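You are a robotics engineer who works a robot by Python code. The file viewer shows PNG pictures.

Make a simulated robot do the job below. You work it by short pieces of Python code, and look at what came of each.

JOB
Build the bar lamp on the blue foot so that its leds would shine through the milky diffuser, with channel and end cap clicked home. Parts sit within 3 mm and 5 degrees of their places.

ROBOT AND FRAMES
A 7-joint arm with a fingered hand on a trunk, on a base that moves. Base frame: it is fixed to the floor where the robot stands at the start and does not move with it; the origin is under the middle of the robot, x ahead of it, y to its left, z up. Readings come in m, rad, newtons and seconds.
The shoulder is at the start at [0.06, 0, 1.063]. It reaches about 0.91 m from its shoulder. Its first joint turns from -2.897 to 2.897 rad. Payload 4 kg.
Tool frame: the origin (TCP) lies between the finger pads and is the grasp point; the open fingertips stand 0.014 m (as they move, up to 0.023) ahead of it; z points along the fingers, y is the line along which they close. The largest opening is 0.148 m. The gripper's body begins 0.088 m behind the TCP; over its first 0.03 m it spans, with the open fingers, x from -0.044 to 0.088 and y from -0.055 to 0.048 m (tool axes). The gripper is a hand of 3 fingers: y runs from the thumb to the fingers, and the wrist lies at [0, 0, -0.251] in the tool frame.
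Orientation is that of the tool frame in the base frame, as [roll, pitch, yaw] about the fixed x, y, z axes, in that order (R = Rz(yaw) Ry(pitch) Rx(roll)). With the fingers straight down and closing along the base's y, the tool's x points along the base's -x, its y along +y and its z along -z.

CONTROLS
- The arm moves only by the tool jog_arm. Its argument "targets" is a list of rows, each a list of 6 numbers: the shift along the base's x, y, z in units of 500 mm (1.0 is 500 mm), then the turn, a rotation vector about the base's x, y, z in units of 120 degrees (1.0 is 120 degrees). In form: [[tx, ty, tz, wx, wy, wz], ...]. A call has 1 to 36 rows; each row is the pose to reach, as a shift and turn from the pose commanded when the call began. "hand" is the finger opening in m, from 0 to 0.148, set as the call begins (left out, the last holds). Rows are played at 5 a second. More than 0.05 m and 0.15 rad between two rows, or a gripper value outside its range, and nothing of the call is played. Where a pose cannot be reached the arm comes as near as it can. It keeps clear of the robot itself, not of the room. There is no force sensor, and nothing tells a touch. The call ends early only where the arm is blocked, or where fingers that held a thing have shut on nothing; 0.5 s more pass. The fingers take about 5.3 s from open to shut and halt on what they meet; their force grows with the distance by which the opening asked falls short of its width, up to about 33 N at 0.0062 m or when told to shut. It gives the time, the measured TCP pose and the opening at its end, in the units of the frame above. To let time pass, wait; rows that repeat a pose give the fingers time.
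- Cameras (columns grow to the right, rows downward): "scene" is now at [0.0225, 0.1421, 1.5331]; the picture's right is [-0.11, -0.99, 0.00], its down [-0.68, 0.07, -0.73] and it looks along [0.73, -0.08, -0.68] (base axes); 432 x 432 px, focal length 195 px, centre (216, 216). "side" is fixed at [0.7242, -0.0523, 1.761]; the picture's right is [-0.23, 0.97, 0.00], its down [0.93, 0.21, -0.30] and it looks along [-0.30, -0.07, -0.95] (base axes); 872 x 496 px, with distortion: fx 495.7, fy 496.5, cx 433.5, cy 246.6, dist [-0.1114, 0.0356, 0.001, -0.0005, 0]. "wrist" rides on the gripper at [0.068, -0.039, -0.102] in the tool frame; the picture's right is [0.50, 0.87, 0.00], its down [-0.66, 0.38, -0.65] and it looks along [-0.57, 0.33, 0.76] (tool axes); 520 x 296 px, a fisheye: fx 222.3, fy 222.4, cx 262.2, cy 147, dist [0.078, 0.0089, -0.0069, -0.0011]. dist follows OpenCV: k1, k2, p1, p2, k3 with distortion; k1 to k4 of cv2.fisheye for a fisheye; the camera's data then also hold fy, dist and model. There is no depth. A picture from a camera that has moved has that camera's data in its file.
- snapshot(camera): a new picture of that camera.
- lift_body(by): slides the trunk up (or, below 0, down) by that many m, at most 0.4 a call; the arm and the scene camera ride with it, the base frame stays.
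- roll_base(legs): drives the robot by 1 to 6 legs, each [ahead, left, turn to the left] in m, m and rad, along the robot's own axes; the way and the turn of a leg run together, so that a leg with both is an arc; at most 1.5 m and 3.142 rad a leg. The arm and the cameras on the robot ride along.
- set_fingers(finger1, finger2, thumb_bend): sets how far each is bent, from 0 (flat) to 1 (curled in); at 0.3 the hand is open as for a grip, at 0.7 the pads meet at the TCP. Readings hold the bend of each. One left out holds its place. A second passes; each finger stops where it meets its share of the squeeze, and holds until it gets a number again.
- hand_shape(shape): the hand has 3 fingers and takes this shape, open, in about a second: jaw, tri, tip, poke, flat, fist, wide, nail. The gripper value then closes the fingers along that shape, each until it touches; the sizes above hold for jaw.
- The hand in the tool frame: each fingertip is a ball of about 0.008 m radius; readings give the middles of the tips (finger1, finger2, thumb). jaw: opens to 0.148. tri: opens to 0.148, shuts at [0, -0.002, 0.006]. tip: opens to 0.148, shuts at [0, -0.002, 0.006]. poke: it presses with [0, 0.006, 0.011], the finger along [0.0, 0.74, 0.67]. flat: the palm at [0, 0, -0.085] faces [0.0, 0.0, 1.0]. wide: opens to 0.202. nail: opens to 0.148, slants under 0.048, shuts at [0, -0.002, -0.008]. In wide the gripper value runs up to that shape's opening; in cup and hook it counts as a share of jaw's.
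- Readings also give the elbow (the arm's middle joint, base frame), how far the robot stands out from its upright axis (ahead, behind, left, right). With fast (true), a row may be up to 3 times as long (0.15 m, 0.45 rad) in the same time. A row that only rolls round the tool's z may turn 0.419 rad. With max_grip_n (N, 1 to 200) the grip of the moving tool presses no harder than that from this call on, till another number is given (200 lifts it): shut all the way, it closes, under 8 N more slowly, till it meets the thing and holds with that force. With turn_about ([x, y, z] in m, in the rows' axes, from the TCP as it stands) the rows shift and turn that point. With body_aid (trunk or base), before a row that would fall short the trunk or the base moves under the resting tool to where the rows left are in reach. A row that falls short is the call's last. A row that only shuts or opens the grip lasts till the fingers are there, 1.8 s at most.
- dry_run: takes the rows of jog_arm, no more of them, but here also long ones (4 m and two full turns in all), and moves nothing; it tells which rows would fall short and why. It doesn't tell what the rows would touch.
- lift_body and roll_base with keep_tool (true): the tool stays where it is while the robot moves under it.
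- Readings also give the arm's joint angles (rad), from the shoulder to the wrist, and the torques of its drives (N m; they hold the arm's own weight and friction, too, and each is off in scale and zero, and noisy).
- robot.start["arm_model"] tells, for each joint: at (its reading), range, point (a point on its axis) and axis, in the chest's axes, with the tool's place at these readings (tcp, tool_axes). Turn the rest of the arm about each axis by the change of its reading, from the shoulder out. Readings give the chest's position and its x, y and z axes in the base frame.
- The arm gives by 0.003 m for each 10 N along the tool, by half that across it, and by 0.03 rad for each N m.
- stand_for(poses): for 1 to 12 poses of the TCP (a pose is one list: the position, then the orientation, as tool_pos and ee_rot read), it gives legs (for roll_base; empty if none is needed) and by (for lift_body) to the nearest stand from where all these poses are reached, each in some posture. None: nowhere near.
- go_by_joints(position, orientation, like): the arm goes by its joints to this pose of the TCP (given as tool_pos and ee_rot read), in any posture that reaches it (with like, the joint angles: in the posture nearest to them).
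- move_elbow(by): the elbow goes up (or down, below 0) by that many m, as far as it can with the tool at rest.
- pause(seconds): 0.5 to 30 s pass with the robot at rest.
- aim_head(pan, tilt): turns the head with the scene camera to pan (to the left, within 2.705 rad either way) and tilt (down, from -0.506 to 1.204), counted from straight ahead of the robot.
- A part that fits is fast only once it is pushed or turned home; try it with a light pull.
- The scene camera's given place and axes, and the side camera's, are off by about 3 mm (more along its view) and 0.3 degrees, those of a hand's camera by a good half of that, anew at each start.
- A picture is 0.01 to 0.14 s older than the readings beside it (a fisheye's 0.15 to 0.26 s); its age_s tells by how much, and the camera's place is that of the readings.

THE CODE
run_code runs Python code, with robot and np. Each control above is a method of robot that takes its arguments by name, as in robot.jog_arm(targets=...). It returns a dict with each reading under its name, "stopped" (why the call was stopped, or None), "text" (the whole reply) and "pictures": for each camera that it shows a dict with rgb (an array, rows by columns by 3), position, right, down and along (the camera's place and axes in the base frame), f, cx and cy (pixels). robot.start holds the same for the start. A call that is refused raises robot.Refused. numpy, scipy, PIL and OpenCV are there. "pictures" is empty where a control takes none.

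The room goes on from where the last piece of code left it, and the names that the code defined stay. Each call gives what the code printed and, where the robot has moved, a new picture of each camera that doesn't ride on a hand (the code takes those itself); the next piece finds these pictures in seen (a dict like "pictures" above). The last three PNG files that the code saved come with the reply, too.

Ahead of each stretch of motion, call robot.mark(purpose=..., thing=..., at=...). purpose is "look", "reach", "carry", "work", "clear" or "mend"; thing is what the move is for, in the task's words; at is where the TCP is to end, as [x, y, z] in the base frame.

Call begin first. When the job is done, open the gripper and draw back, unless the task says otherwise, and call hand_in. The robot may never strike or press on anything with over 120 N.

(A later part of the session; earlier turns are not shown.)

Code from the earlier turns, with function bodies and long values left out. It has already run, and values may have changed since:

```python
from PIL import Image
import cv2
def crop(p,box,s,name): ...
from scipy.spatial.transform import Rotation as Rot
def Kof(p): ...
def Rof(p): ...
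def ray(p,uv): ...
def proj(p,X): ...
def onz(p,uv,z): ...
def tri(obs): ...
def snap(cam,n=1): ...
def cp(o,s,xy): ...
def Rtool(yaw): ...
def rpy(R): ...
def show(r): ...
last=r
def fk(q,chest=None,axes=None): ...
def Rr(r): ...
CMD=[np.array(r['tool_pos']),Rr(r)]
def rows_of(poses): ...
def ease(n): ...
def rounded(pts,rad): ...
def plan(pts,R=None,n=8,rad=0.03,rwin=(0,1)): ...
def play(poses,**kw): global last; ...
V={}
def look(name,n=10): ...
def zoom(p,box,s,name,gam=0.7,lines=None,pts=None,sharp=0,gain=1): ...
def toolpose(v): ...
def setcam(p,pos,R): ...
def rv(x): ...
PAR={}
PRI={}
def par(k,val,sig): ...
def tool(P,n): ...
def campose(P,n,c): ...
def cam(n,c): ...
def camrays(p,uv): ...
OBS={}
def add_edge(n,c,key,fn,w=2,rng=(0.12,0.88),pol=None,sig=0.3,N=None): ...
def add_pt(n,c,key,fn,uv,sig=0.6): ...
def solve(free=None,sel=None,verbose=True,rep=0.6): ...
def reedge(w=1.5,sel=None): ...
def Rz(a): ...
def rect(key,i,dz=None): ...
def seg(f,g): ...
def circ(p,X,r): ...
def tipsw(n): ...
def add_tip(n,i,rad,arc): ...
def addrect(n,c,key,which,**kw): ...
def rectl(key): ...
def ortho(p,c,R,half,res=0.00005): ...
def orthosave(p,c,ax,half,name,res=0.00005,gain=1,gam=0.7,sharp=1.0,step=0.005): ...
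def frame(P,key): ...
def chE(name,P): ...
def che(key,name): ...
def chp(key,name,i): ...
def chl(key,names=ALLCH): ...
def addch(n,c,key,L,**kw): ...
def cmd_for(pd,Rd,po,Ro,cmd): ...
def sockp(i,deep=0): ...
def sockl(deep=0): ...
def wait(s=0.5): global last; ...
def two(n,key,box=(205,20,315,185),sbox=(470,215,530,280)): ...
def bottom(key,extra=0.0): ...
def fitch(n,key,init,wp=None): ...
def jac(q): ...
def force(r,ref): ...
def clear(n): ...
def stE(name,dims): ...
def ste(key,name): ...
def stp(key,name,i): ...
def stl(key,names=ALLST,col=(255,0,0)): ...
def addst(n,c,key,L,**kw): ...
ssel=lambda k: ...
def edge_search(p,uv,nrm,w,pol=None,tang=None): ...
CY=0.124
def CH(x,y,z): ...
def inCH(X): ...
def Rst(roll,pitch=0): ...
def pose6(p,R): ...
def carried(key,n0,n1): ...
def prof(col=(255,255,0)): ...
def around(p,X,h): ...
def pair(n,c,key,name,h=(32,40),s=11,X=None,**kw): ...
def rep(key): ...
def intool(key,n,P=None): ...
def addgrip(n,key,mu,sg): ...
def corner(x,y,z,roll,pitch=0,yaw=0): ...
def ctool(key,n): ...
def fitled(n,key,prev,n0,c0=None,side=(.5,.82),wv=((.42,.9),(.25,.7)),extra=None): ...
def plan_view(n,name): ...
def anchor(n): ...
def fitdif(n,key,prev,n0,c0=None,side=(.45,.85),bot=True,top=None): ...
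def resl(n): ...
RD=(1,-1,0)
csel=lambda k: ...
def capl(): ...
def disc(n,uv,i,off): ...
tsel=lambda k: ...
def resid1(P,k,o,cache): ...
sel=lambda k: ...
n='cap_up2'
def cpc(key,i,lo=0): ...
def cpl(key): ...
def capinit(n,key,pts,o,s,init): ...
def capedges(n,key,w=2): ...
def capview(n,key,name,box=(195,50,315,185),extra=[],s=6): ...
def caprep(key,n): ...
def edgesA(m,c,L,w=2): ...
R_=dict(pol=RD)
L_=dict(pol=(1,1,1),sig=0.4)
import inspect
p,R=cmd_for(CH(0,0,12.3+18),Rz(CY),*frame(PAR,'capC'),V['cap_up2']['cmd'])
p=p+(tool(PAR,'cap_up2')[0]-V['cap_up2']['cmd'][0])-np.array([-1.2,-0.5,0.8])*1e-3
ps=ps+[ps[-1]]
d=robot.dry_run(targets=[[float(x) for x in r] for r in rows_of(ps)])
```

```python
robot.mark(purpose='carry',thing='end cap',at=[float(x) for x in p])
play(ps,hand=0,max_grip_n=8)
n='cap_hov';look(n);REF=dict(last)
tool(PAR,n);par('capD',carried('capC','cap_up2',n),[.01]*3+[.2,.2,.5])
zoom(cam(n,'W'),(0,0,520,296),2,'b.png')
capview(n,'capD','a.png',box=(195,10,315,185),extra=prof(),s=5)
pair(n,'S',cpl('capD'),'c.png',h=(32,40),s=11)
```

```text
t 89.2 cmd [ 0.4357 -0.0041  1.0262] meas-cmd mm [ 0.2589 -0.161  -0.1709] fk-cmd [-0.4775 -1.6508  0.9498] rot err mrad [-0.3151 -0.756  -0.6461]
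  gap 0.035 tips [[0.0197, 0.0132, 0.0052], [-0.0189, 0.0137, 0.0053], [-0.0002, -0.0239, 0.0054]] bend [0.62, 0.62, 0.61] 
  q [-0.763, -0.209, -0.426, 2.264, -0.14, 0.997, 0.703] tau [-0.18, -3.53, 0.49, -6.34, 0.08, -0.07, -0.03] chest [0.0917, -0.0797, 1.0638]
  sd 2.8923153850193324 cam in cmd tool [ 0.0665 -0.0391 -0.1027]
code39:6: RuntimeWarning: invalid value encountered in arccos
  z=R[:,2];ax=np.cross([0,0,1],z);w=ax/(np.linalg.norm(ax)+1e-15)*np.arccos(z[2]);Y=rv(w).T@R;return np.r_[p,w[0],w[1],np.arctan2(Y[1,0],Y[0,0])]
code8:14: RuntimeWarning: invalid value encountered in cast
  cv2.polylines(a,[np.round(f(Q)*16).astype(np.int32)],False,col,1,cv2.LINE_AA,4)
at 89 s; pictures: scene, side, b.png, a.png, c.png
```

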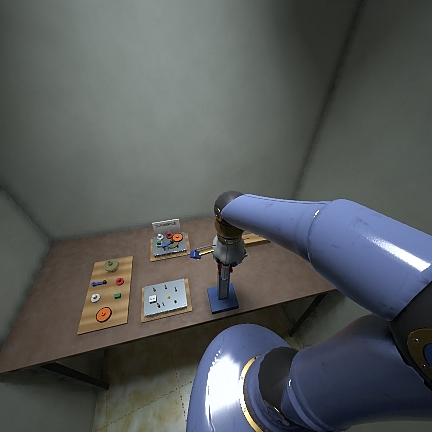

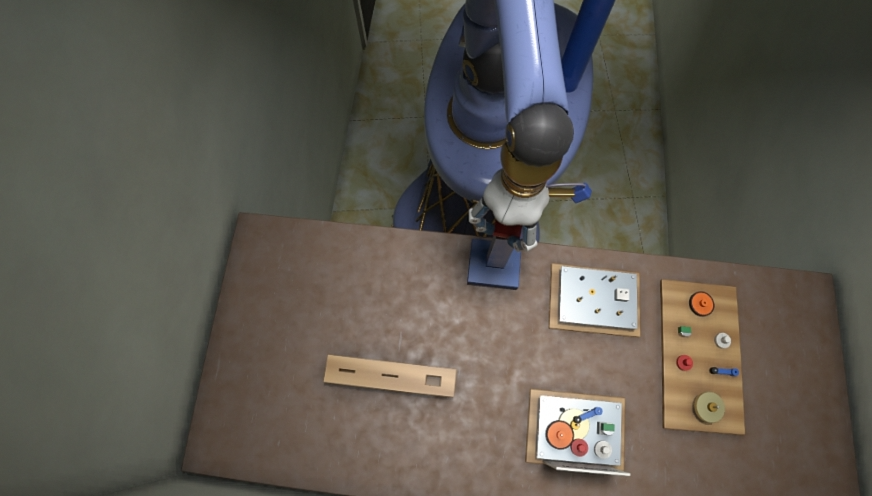

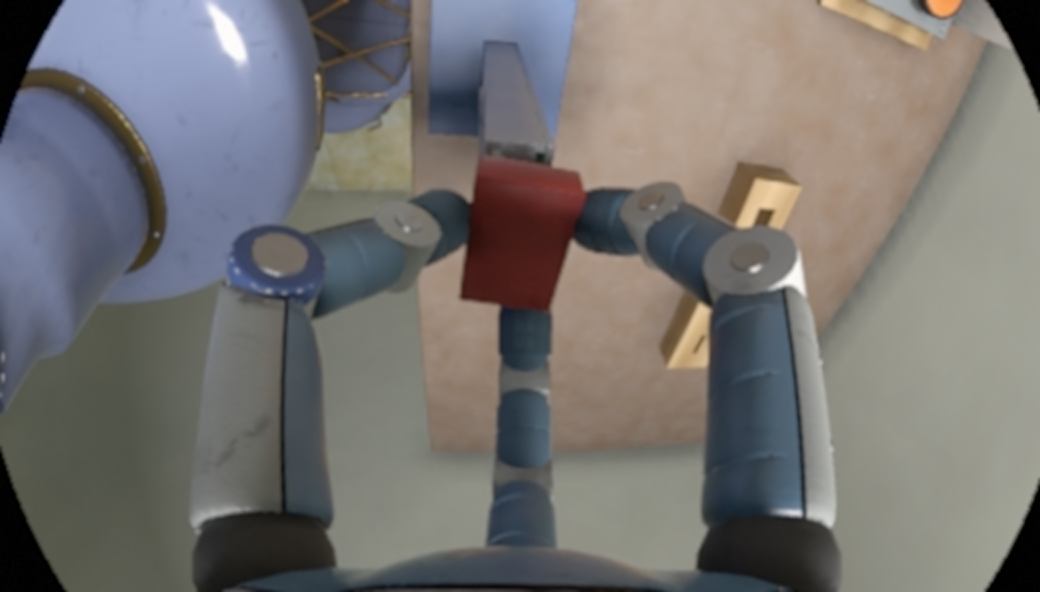

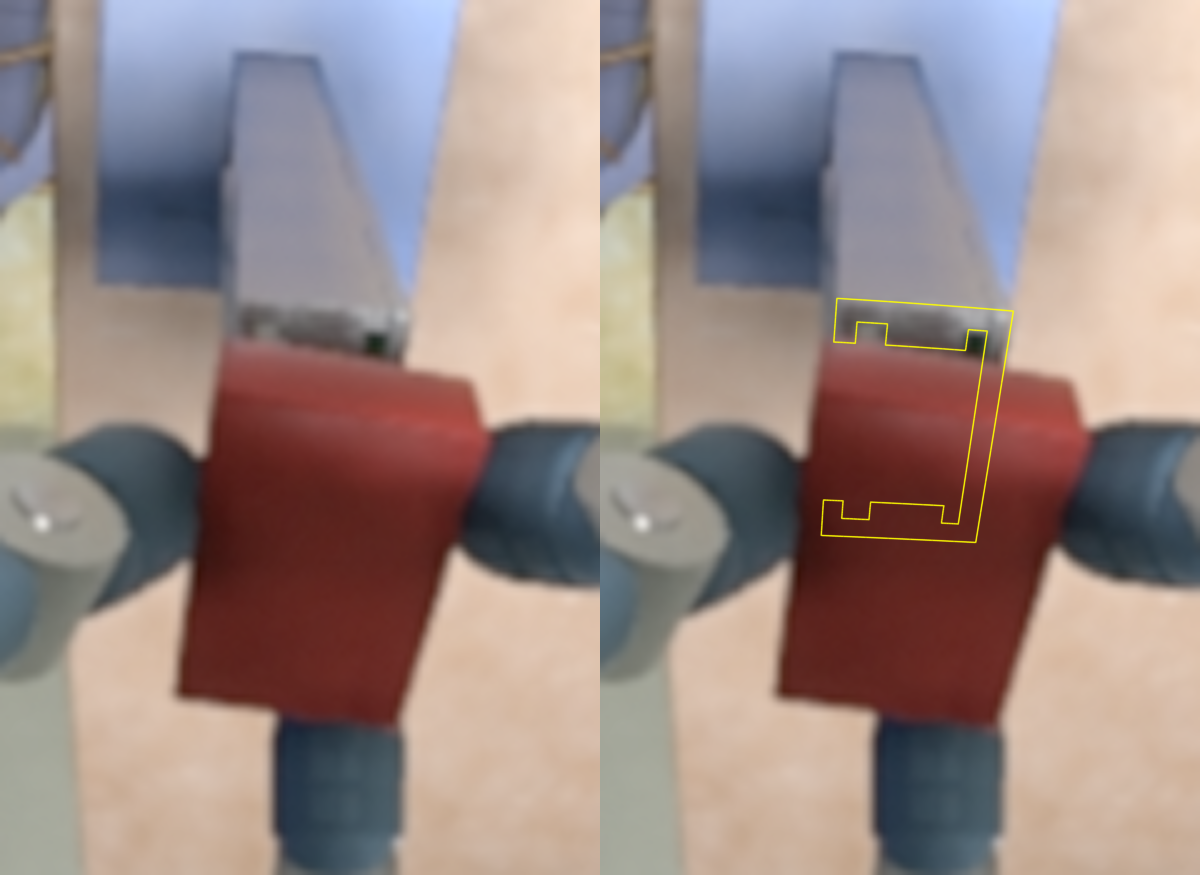

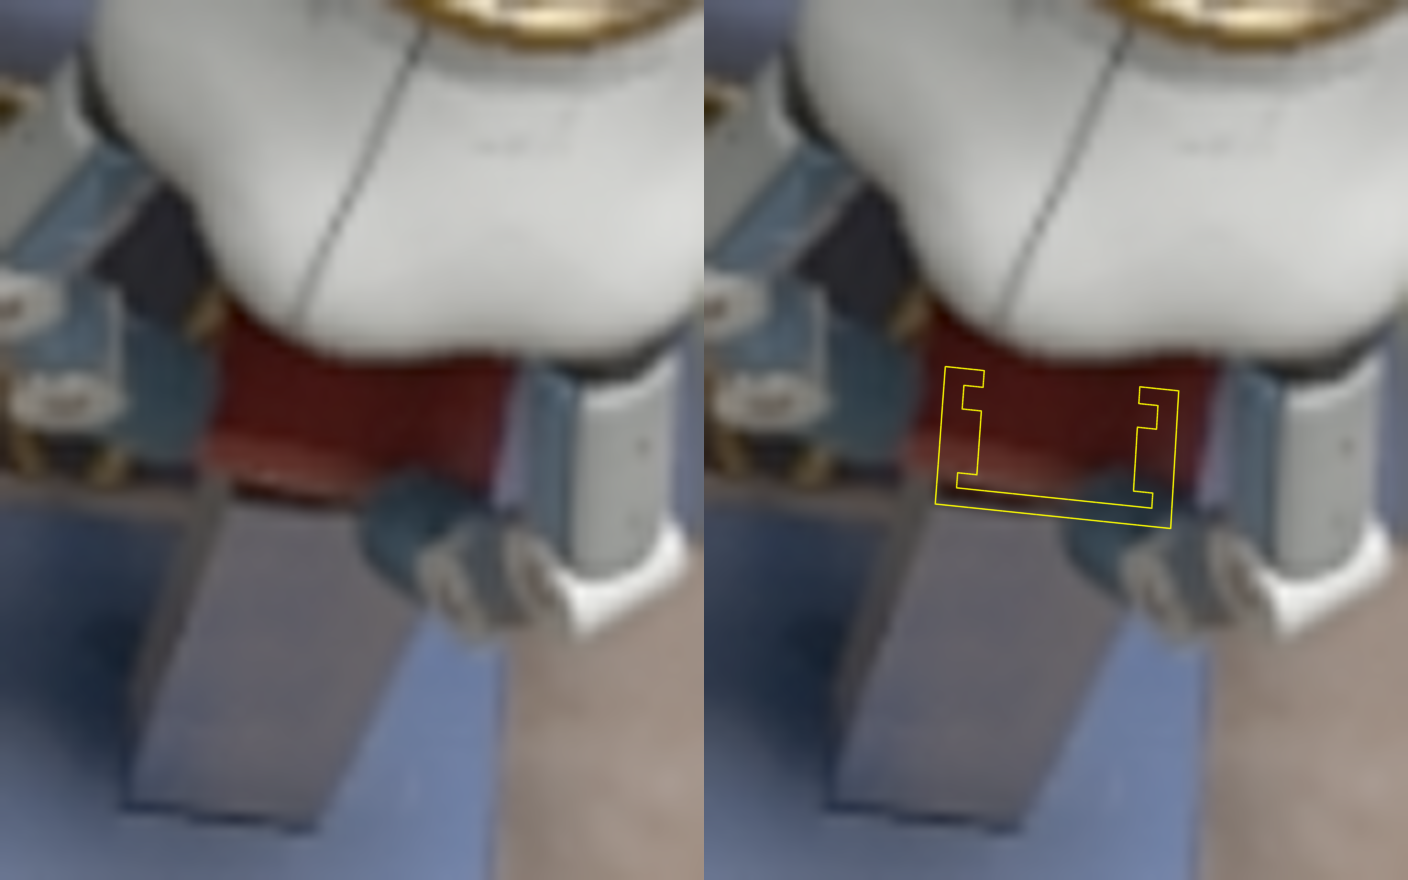

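```python
def pose6(p,R):
    z=R[:,2];ax=np.cross([0,0,1],z);w=ax/(np.linalg.norm(ax)+1e-15)*np.arccos(np.clip(z[2],-1,1));Y=rv(w).T@R;return np.r_[p,w[0],w[1],np.arctan2(Y[1,0],Y[0,0])]
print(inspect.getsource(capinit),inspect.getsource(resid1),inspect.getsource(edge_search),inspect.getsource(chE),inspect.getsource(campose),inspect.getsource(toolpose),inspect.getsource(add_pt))
par('capD',carried('capC','cap_up2',n),[.01]*3+[.2,.2,.5])
zoom(cam(n,'W'),(215,60,305,165),9,'a.png',gain=1.8)
zoom(cam(n,'W'),(205,0,305,90),10,'b.png',gain=1.3,lines=chl('chH')+rectl('foot'))
pair(n,'C',cpl('capD'),'c.png',h=(20,25),s=17)
print([k for k in PAR if not k.startswith('t_')])
```

```text
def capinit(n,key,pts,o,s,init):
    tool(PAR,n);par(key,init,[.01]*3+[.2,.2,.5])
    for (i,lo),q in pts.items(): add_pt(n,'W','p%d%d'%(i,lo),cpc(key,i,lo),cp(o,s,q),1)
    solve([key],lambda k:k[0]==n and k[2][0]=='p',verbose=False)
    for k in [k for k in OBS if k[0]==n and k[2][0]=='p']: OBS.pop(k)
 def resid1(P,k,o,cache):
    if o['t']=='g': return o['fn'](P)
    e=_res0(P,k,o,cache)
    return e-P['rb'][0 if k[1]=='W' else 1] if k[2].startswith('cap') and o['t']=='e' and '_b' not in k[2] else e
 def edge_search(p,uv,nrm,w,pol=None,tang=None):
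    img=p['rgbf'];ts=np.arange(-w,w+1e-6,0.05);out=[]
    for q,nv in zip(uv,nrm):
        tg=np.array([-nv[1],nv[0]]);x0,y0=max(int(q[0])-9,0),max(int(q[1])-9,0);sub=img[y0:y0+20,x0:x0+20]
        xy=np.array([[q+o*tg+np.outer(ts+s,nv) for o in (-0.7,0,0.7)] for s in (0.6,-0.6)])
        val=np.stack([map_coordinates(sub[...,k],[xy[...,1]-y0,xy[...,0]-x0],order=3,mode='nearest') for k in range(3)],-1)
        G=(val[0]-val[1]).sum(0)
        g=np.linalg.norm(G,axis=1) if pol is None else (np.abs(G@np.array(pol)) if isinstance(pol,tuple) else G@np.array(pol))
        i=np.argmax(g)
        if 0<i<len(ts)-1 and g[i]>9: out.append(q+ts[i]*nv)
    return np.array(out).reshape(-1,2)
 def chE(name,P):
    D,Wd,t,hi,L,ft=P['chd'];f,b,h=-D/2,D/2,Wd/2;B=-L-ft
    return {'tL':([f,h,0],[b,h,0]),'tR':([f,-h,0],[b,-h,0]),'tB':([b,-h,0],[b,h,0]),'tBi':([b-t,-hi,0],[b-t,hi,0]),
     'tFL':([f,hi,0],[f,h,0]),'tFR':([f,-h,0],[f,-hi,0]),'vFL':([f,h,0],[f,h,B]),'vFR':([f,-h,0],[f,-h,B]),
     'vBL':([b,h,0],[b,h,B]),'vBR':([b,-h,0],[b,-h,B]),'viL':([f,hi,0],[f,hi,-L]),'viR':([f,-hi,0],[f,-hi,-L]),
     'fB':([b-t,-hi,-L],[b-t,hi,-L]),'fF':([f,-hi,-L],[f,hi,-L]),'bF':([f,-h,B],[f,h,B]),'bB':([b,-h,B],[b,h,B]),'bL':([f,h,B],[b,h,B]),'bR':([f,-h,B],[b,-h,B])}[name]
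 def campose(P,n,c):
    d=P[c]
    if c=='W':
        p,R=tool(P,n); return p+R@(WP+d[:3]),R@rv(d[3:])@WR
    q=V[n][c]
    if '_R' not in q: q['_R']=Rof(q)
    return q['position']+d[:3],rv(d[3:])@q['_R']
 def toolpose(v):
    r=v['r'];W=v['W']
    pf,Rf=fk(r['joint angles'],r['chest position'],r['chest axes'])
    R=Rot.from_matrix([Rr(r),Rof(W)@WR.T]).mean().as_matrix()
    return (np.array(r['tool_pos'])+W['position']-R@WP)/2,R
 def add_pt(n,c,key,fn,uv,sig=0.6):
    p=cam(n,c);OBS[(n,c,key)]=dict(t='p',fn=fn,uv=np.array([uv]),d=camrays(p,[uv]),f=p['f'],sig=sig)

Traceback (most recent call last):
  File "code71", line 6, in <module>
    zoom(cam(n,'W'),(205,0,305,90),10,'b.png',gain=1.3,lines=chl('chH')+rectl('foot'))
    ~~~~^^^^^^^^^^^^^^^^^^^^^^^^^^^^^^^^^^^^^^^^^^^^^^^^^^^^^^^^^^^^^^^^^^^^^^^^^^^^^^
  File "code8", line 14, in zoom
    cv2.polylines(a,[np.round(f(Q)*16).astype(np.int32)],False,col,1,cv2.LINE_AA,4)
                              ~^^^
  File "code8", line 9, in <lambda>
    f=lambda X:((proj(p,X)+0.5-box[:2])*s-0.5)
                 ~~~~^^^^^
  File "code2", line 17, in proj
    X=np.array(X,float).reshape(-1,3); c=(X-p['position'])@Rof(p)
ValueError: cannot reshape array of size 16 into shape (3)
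at 89 s; pictures: a.png
```

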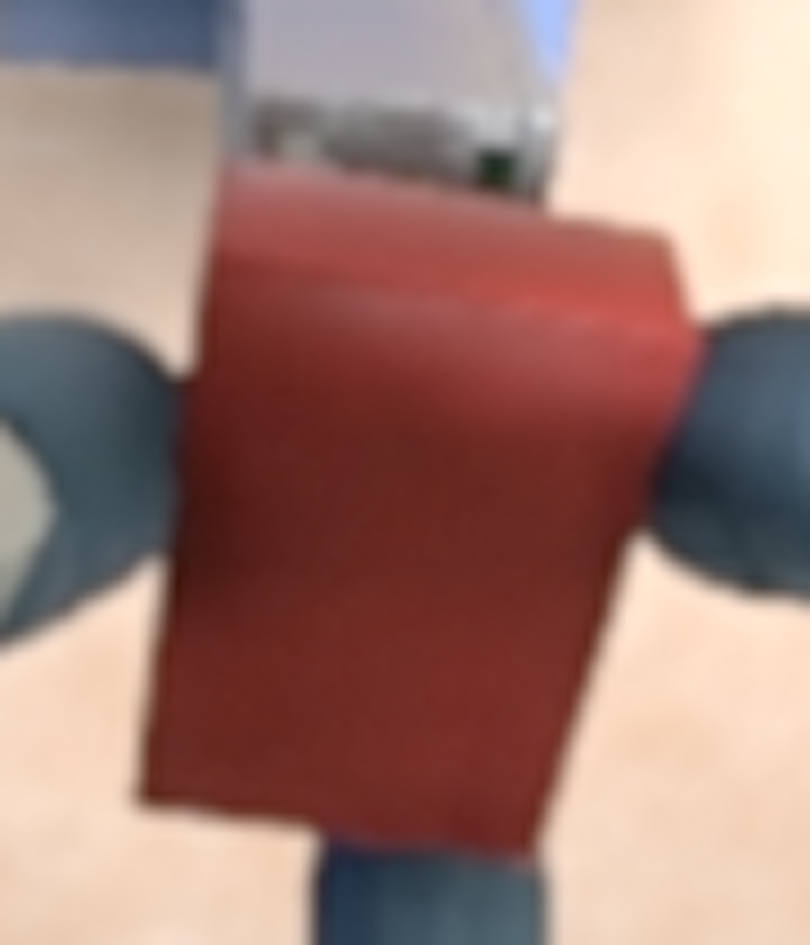

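```python
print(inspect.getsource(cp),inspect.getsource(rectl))
capinit(n,'capD',{(0,0):(138,803),(3,0):(532,858),(2,0):(703,330),(2,1):(668,230),(1,1):(226,160),(1,0):(208,262)},(215,60),9,carried('capC','cap_up2',n))
for w in (2,1.5):
    capedges(n,'capD',w);solve(['capD'],lambda k:k[0]==n)
caprep('capD',n);print(inCH(PAR['capD'][:3]))
capview(n,'capD','a.png',box=(215,60,305,165),s=8,extra=prof())
zoom(cam(n,'W'),(205,0,305,90),10,'b.png',gain=1.3,lines=chl('chH')+[rectl('foot')])
pair(n,'C',cpl('capD'),'c.png',h=(20,25),s=17)
print([k for k in PAR if not k.startswith('t_')]);print(PAR['rb'],PAR['W'],PAR['chd'])
```

```text
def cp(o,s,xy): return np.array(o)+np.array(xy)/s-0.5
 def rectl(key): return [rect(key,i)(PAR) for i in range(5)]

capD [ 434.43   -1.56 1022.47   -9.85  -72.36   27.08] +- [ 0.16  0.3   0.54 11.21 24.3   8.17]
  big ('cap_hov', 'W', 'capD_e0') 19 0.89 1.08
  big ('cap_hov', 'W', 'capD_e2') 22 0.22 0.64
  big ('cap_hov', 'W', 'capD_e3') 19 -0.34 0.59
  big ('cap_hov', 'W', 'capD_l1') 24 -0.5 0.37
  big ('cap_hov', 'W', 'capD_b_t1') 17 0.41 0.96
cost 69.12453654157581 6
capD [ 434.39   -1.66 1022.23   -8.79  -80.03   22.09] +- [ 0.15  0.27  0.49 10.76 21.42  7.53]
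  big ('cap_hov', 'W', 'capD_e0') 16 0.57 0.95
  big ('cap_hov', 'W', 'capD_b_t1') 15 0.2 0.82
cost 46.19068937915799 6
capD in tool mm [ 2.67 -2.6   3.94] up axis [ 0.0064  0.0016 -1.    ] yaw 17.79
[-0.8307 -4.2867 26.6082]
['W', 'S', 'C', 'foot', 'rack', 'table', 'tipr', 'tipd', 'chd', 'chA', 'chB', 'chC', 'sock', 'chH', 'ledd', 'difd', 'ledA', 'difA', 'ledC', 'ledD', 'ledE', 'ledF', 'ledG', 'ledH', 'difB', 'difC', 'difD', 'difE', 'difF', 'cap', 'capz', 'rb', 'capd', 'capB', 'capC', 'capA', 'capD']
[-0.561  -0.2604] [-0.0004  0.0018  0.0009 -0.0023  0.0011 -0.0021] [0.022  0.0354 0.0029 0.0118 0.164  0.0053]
at 89 s; pictures: a.png, b.png, c.png
```

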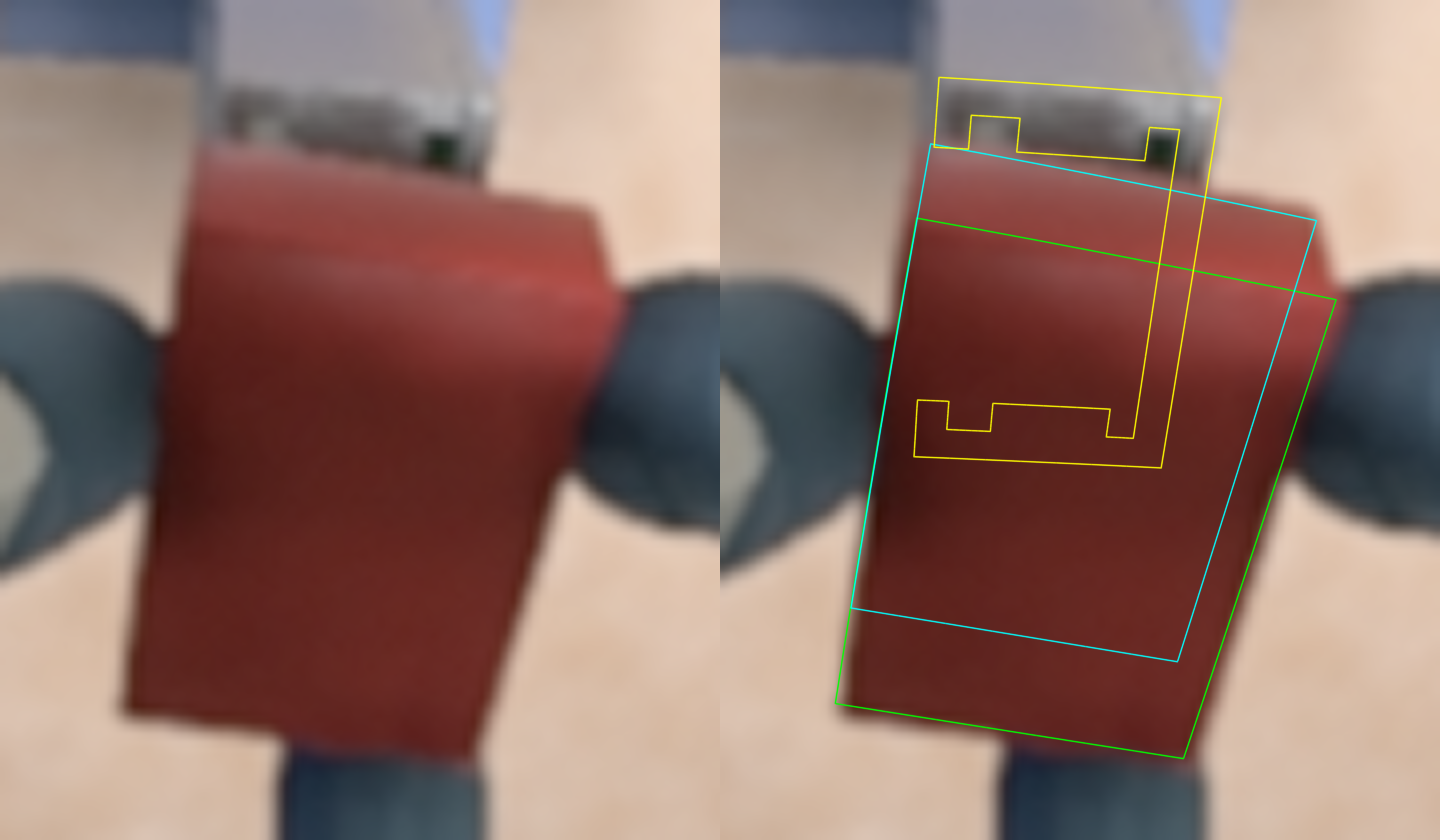

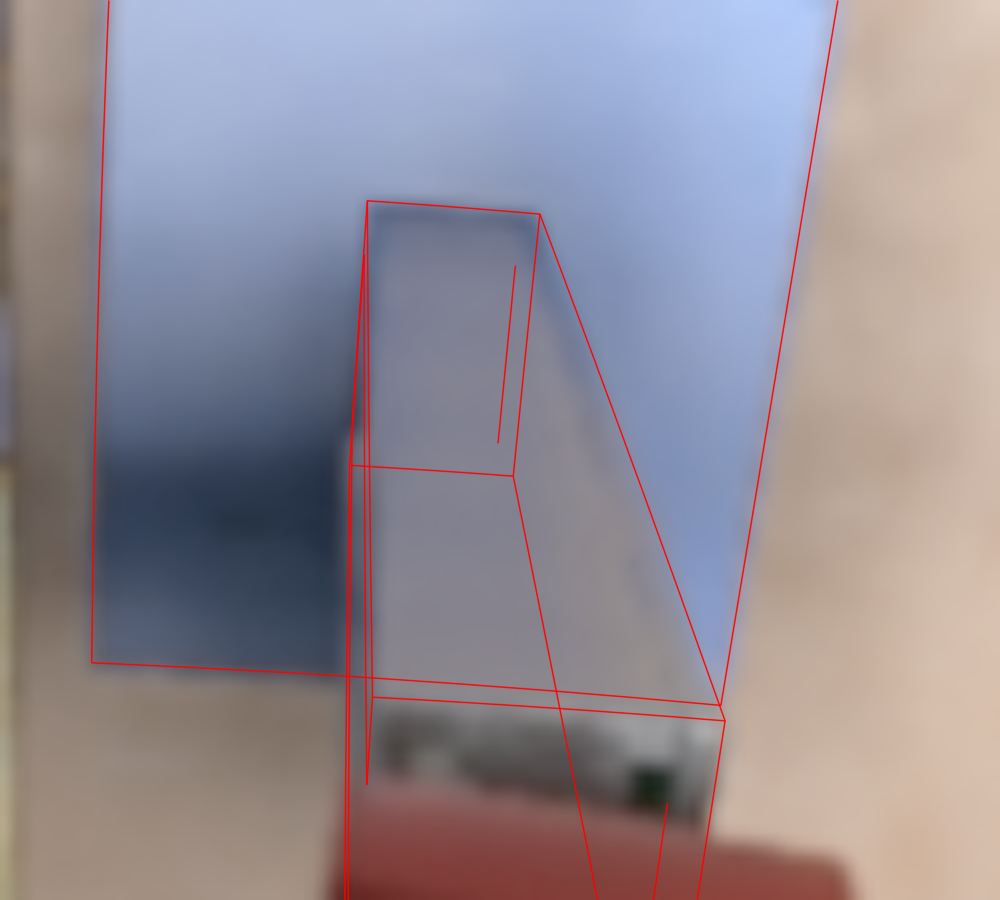

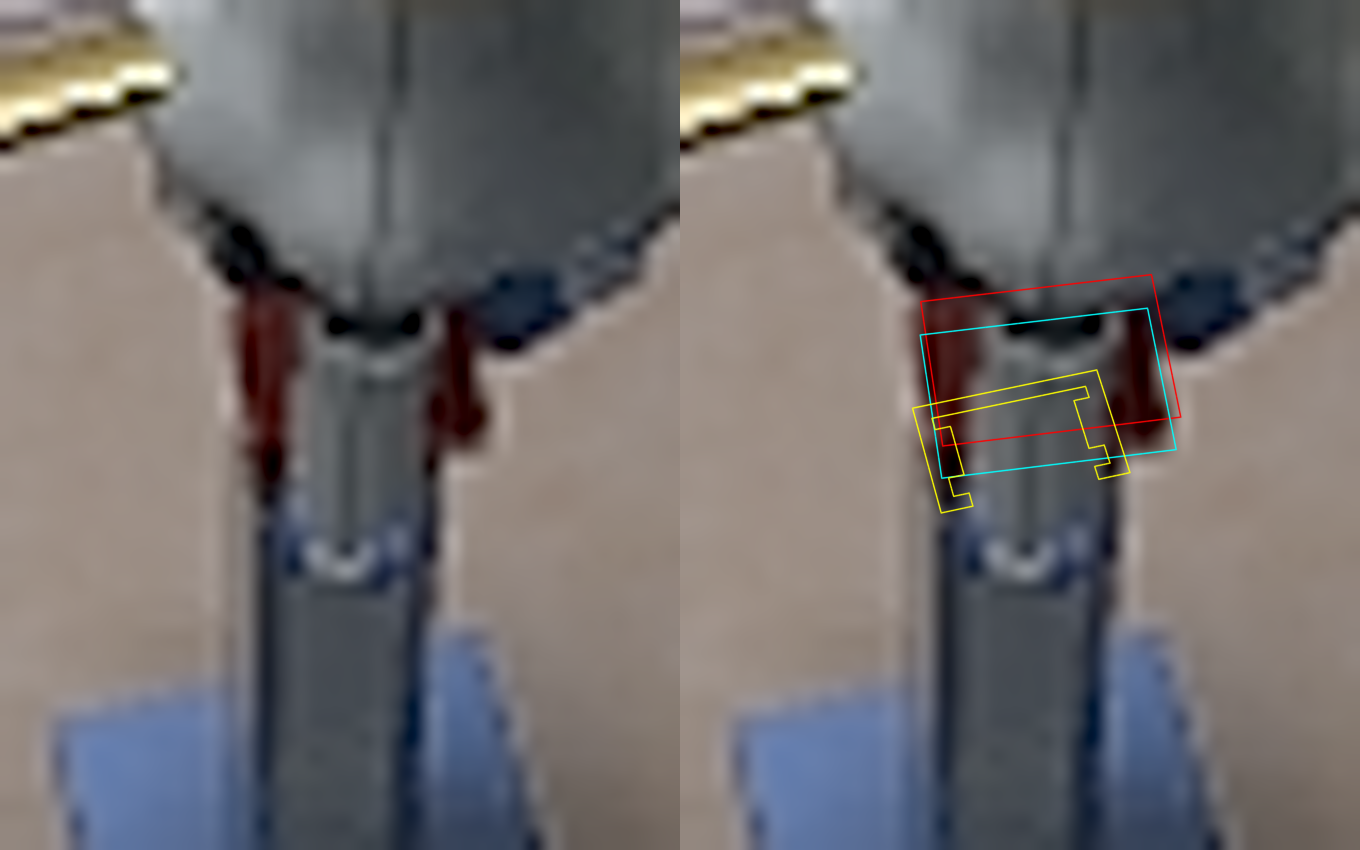

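```python
LU=(0.9,1.76,0.34)
def capedgesL(n,key,w=2,t1=False):
    E=lambda nm,a,b,**kw:add_edge(n,'W',key+nm,seg(cpc(key,*a),cpc(key,*b)),w=w,pol=LU,**kw)
    E('_b_e0a',(0,0),(1,0),rng=(.06,.42),sig=.2);E('_b_e0b',(0,0),(1,0),rng=(.87,1.0),sig=.2)
    E('_b_e2',(2,0),(3,0),rng=(.42,.94),sig=.2);E('_b_e3',(3,0),(0,0),rng=(.62,.93),sig=.2)
    E('_b_l1',(1,1),(2,1),rng=(.78,.95),sig=.2);E('_b_l1b',(1,1),(2,1),rng=(.08,.48),sig=.5);E('_b_v2',(2,1),(2,0),rng=(.2,.65),sig=0.25)
clear(n)
for w in (2,1.5):
    capedgesL(n,'capD',w);solve(['capD'],lambda k:k[0]==n,rep=0.2)
caprep('capD',n);print(inCH(PAR['capD'][:3]))
p=cam(n,'W');g=p['rgbf']@np.array([.299,.587,.114])
q=dict(p);q['rgbf']=np.repeat(g[...,None],3,2);q['rgb']=q['rgbf'].astype(np.uint8)
ims=[]
for L in (None,cpl('capD')+prof()):
    zoom(q,(215,60,305,165),8,'a.png',gain=1.5,lines=L);ims.append(np.array(Image.open('a.png')))
Image.fromarray(np.hstack(ims)).save('a.png')
np.set_printoptions(linewidth=200)
print(p['rgbf'][138,226:242].T.round());print(g[138,226:242].round());print(p['rgbf'][138,272:288].T.round());print(g[138,272:288].round())
print(PAR['tipr'],PAR['tipd'])
print([ (k,len(o.get('uv',[]))) for k,o in OBS.items() if k[2].startswith('cap')])
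```

```text
capD [ 433.86    0.22 1025.28  -12.61  -73.28   51.46] +- [ 0.06  0.12  0.51 28.12 22.06  2.72]
  big ('cap_hov', 'W', 'capD_b_l1b') 13 -0.33 1.01
cost 12.416689139588676 7
capD [ 433.86    0.22 1025.1   -23.98  -82.48   51.03] +- [ 0.06  0.12  0.5  27.58 21.9   2.69]
  big ('cap_hov', 'W', 'capD_b_l1b') 11 -0.67 0.23
cost 10.640932799126293 7
capD in tool mm [ 4.37 -3.41  1.03] up axis [ 0.0202 -0.0051 -0.9998] yaw 19.49
[-1.1259 -2.3612 29.4821]
[[134. 134. 133. 126. 101.  66.  43.  39.  41.  41.  41.  41.  40.  41.  40.  41.]
 [109. 109. 108. 102.  78.  43.  18.  11.  12.  12.  11.  11.  10.  10.  10.  10.]
 [ 90.  90.  90.  85.  65.  34.  12.   8.   9.   9.   9.   8.   8.   8.   8.   8.]]
[114. 114. 114. 107.  83.  49.  25.  19.  20.  20.  20.  20.  19.  19.  19.  19.]
[[ 49.  50.  50.  50.  49.  47.  50.  78. 114. 133. 138. 138. 139. 138. 138. 138.]
 [ 13.  14.  14.  14.  14.  14.  20.  52.  89. 108. 113. 114. 114. 114. 114. 113.]
 [ 11.  11.  11.  12.  11.  10.  15.  42.  76.  92.  96.  96.  96.  95.  95.  94.]]
[ 24.  24.  24.  25.  24.  23.  29.  59.  95. 114. 119. 119. 119. 119. 119. 119.]
[0.0085] [0.0007 0.0001]
[(('cap_up', 'W', 'capB_e0'), 24), (('cap_up', 'W', 'capB_e2'), 24), (('cap_up', 'W', 'capB_e3'), 22), (('cap_up', 'W', 'capB_l1'), 24), (('cap_up', 'W', 'capB_v2'), 3), (('cap_up', 'W', 'capB_b_t1'), 24), (('cap_up2', 'W', 'capC_e0'), 24), (('cap_up2', 'W', 'capC_e2'), 24), (('cap_up2', 'W', 'capC_e3'), 22), (('cap_up2', 'W', 'capC_l1'), 24), (('cap_up2', 'W', 'capC_v2'), 3), (('cap_up2', 'W', 'capC_b_t1'), 24), (('start', 'S', 'capA_e0'), 11), (('start', 'S', 'capA_e2'), 11), (('start', 'S', 'capA_e3'), 8), (('start', 'S', 'capA_e1'), 8), (('ch_up', 'W', 'capA_e2'), 12), (('ch_up', 'W', 'capA_e3'), 8), (('ch_up', 'W', 'capA_e0'), 13), (('ch_up',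 'W', 'capA_e1'), 8), (('dif_hover', 'W', 'capA_e2'), 15), (('dif_hover', 'W', 'capA_e3'), 9), (('dif_hover', 'W', 'capA_e0'), 15), (('dif_hover', 'W', 'capA_e1'), 10), (('dif_grip', 'W', 'capA_e2'), 16), (('dif_grip', 'W', 'capA_e3'), 10), (('dif_grip', 'W', 'capA_e0'), 14), (('dif_grip', 'W', 'capA_e1'), 11), (('cap_hover', 'W', 'capA_e2'), 24), (('cap_hover', 'W', 'capA_e3'), 18), (('cap_hover', 'W', 'capA_b_t0'), 16), (('cap_hover', 'W', 'capA_b_t1'), 20), (('cap_hover', 'W', 'capA_b_l1'), 19), (('cap_pre', 'W', 'capA_e2'), 24), (('cap_pre', 'W', 'capA_e3'), 22), (('cap_pre', 'W', 'capA_b_t0'), 21), (('cap_pre', 'W', 'capA_b_t1'), 24), (('cap_pre', 'W', 'capA_b_l1'), 24), (('cap_hov', 'W', 'capD_b_e0a'), 13), (('cap_hov', 'W', 'capD_b_e0b'), 6), (('cap_hov', 'W', 'capD_b_e2'), 20), (('cap_hov', 'W', 'capD_b_e3'), 9), (('cap_hov', 'W', 'capD_b_l1'), 5), (('cap_hov', 'W', 'capD_b_l1b'), 11), (('cap_hov', 'W', 'capD_b_v2'), 3)]
at 89 s; pictures: a.png
```

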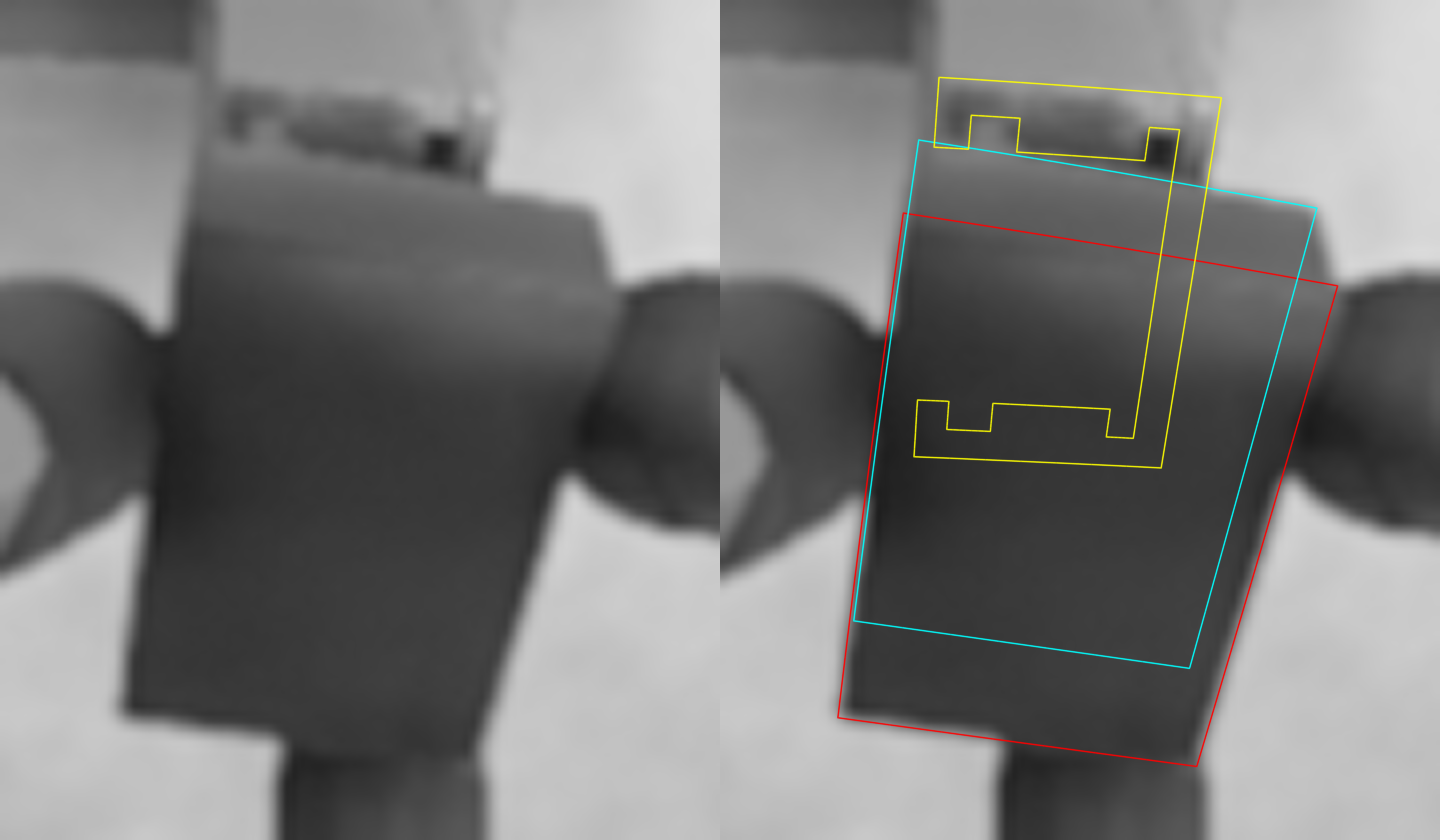

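```python
OBS_bak=dict(OBS);PAR_bak={k:v.copy() for k,v in PAR.items()}
print(PRI['capA'],PRI['capd'],PRI['rb'],[k for k,o in OBS.items() if o['t']=='g'])
for k in [k for k in OBS if k[2].startswith('capA')]:
    o=OBS[k];rng,pol,sig,N=o['args']
    add_edge(k[0],k[1],k[2],o['fn'],w=1.5,rng=rng,pol=LU,sig=sig,N=N)
par('rb',[0,0],[0.1,0.15])
solve(['capA','capd','rb'],lambda k:k[2].startswith('capA') or (OBS[k]['t']=='g' and 'cap' in ''.join(map(str,k))),rep=0.0)
ims=[]
for m in ('cap_hover','cap_pre','dif_grip'):
    p=cam(m,'W');b=around(p,PAR['capA'][:3],(45,50));zoom(p,b,5,'a.png',lines=cpl('capA'),gain=1.3);ims.append(np.array(Image.open('a.png').resize((450,500))))
    zoom(p,b,5,'a.png',gain=1.3);ims[-1]=np.vstack([ims[-1],np.array(Image.open('a.png').resize((450,500)))])
Image.fromarray(np.hstack(ims)).save('a.png')
```

```text
(array([ 0.7635, -0.1255,  0.812 ,  0.    ,  0.    ,  0.225 ]), array([0.01  , 0.01  , 0.01  , 0.0005, 0.0005, 0.1   ])) (array([0.029 , 0.0425, 0.012 ]), array([0.001, 0.001, 0.002])) (array([0., 0.]), array([0.3, 0.3])) [('led_o1', 'G', 'grip'), ('led_o2', 'G', 'grip'), ('led_o3', 'G', 'grip'), ('led_o4', 'G', 'grip'), ('led_o5', 'G', 'grip'), ('led_o6', 'G', 'grip'), ('dif_o1', 'G', 'grip'), ('dif_o2', 'G', 'grip'), ('dif_o3', 'G', 'grip'), ('dif_o4', 'G', 'grip'), ('cap_pre', 'G', 'ontable')]
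capA [ 763.62 -125.78  812.14    0.01   -0.01  218.29] +- [0.11 0.11 0.27 0.5  0.5  5.11]
capd [28.63 42.71 12.4 ] +- [0.16 0.19 0.28]
rb [ 75.46 154.17] +- [62.61 89.58]
  big ('start', 'S', 'capA_e0') 11 0.15 0.06
  big ('start', 'S', 'capA_e2') 11 0.27 0.63
  big ('start', 'S', 'capA_e3') 8 -0.22 0.71
  big ('start', 'S', 'capA_e1') 8 -0.19 0.61
  big ('ch_up', 'W', 'capA_e2') 12 0.18 0.22
  big ('ch_up', 'W', 'capA_e3') 8 0.01 0.14
  big ('ch_up', 'W', 'capA_e0') 13 -0.15 0.1
  big ('ch_up', 'W', 'capA_e1') 8 -0.21 0.67
  big ('dif_hover', 'W', 'capA_e2') 15 -0.01 0.12
  big ('dif_hover', 'W', 'capA_e3') 8 0.26 0.49
  big ('dif_hover', 'W', 'capA_e0') 15 0.01 0.07
  big ('dif_hover', 'W', 'capA_e1') 7 0.02 0.62
  big ('dif_grip', 'W', 'capA_e2') 16 0.2 0.09
  big ('dif_grip', 'W', 'capA_e3') 10 0.42 0.68
  big ('dif_grip', 'W', 'capA_e0') 17 -0.2 0.09
  big ('dif_grip', 'W', 'capA_e1') 9 0.15 0.03
  big ('cap_hover', 'W', 'capA_e2') 24 -0.24 0.13
  big ('cap_hover', 'W', 'capA_e3') 15 -0.33 0.3
  big ('cap_hover', 'W', 'capA_b_t0') 16 0.38 0.08
  big ('cap_hover', 'W', 'capA_b_t1') 20 -0.08 0.18
  big ('cap_hover', 'W', 'capA_b_l1') 19 -0.04 0.08
  big ('cap_pre', 'W', 'capA_e2') 24 -0.01 0.09
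  big ('cap_pre', 'W', 'capA_e3') 21 0.09 0.52
  big ('cap_pre', 'W', 'capA_b_t0') 21 -0.14 0.28
  big ('cap_pre', 'W', 'capA_b_t1') 24 0.13 0.3
  big ('cap_pre', 'W', 'capA_b_l1') 24 -0.29 0.07
  big ('cap_pre', 'G', 'ontable') 1 -0.03 0.0
cost 99.58248647990172 27
at 89 s; pictures: a.png
```

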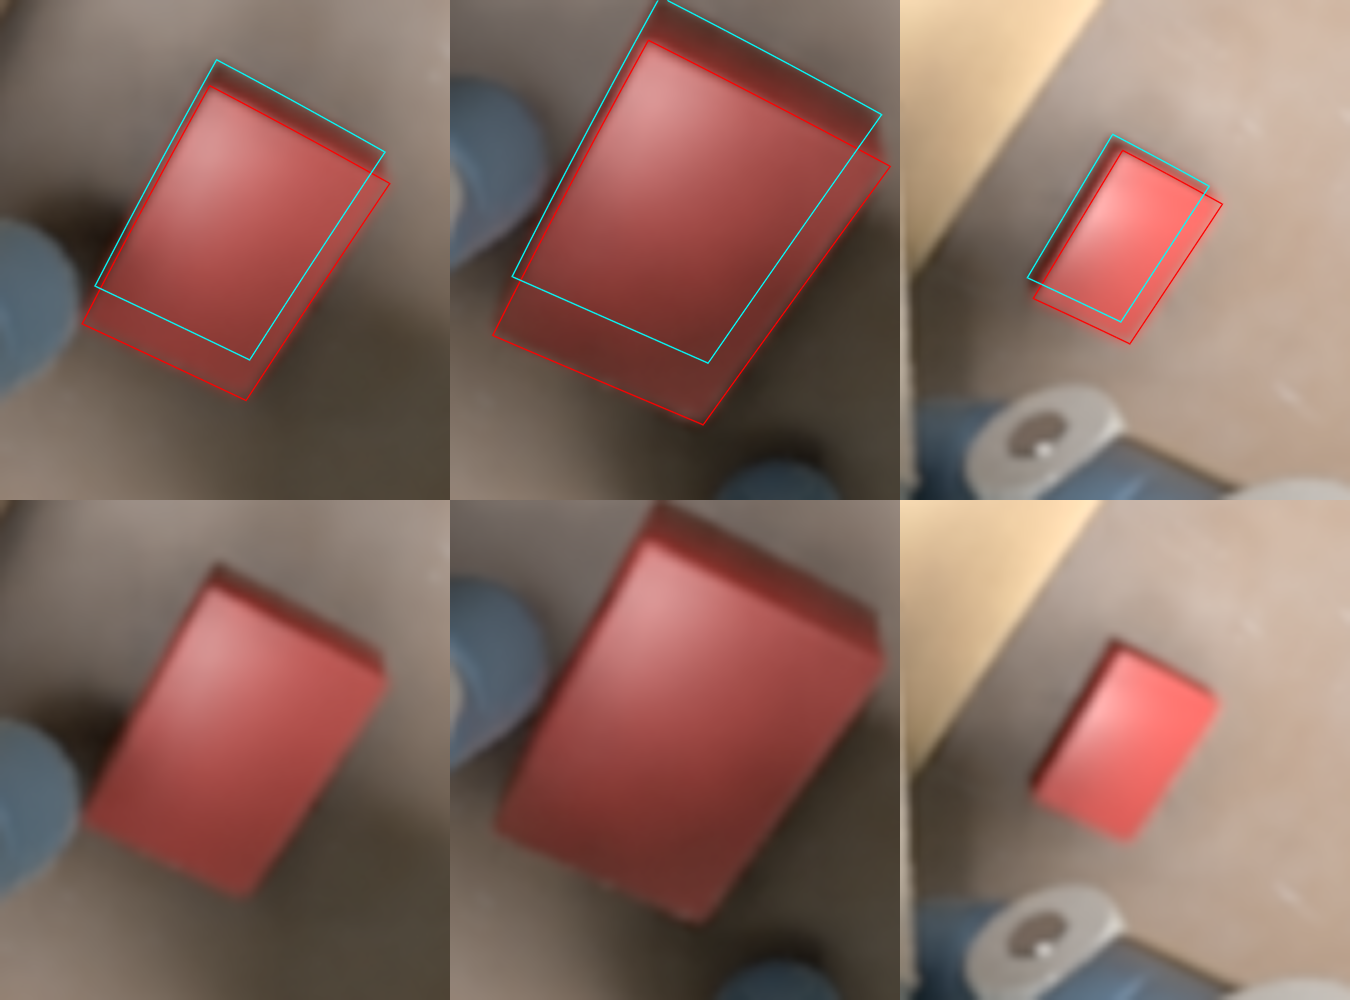

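```python
PAR['rb'][:]=0
par('capd',[.0285,.0424,.0122],[.0002,.00025,.0003])
def anchorC(n,top=True):
    tool(PAR,n);sel=lambda k:k[0]==n and k[1]=='W' and k[2].startswith(('foot','chH'))
    addrect(n,'W','foot',[(0,.03,.7),(2,.1,.7),(3,.65,.95)],pol=LU,w=2)
    L=[('vBL',.45,.9),('vFR',.45,.8)]+([('tL',.1,.6),('tB',.8,.97)] if top else [])
    addch(n,'W','chH',L,sig=0.3,w=2,pol=LU)
    solve(['t_'+n],sel,verbose=False);reedge(1.5,sel);solve(['t_'+n],sel,rep=0)
anchorC(n)
def gray(p):
    g=p['rgbf']@np.array([.299,.587,.114]);q=dict(p);q['rgbf']=np.repeat(g[...,None],3,2);q['rgb']=q['rgbf'].astype(np.uint8);return q
def showobs(n,c,box,s,name,lines,gain=1.3,g=False):
    p=cam(n,c);p=gray(p) if g else p
    zoom(p,box,s,name,gain=gain);a=np.array(Image.open(name))
    zoom(p,box,s,name,gain=gain,lines=lines);b=np.array(Image.open(name))
    for k,o in OBS.items():
        if k[0]==n and k[1]==c:
            for u in o['uv']: cv2.circle(b,tuple(int(x) for x in np.round((u+0.5-np.array(box[:2]))*s-0.5)),2,(255,0,255),-1)
    Image.fromarray(np.hstack([a,b])).save(name)
add_edge(n,'W','capD_b_l1b',seg(cpc('capD',1,1),cpc('capD',2,1)),w=1.5,pol=(1.5,0,0),rng=(.25,.5),sig=.4)
add_edge(n,'W','capD_b_t1',seg(cpc('capD',1,0),cpc('capD',2,0)),w=2,pol=(2,4,1),rng=(.03,.2),sig=.5)
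solve(['capD'],lambda k:k[0]==n and k[2].startswith('cap'),rep=0);caprep('capD',n);print(inCH(PAR['capD'][:3]))
showobs(n,'W',(205,0,305,165),6,'a.png',cpl('capD')+prof()+[rectl('foot')])
b=around(cam(n,'S'),CH(0,0,0),(25,25))
showobs(n,'S',b,14,'b.png',cpl('capD')+prof(),gain=2)
showobs(n,'S',b,14,'c.png',cpl('capD')+prof(),gain=2.5,g=True)
```

```text
t_cap_hov [-0.12  0.69 -0.31  0.3  -0.05  0.01] +- [0.12 0.16 0.34 0.63 0.62 0.69]
  big ('cap_hov', 'W', 'foot_e0_0.03') 24 0.26 0.45
  big ('cap_hov', 'W', 'foot_e2_0.10') 24 0.08 0.73
  big ('cap_hov', 'W', 'foot_e3_0.65') 12 -0.13 0.15
  big ('cap_hov', 'W', 'chH_vBL_0.45') 11 0.02 0.1
  big ('cap_hov', 'W', 'chH_vFR_0.45') 7 -0.24 0.17
  big ('cap_hov', 'W', 'chH_tL_0.10') 11 0.04 0.16
  big ('cap_hov', 'W', 'chH_tB_0.80') 5 0.07 0.21
cost 28.777326362661487 7
no edge cap_hov W capD_b_l1b
capD [ 433.93    0.49 1024.47   -3.23  -49.77   51.32] +- [0.06 0.12 0.25 8.15 9.17 2.56]
  big ('cap_hov', 'W', 'capD_b_e0a') 13 -0.02 0.12
  big ('cap_hov', 'W', 'capD_b_e0b') 6 0.02 0.1
  big ('cap_hov', 'W', 'capD_b_e2') 20 -0.05 0.08
  big ('cap_hov', 'W', 'capD_b_e3') 9 0.01 0.13
  big ('cap_hov', 'W', 'capD_b_l1') 5 -0.03 0.06
  big ('cap_hov', 'W', 'capD_b_v2') 3 0.08 0.08
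  big ('cap_hov', 'W', 'capD_b_t1') 6 -0.0 0.12
cost 5.169938650705399 7
capD in tool mm [ 4.02 -3.14  1.36] up axis [ 0.01    0.0321 -0.9994] yaw 19.46
[-1.0232 -2.0985 28.8501]
at 89 s; pictures: a.png, b.png, c.png
```

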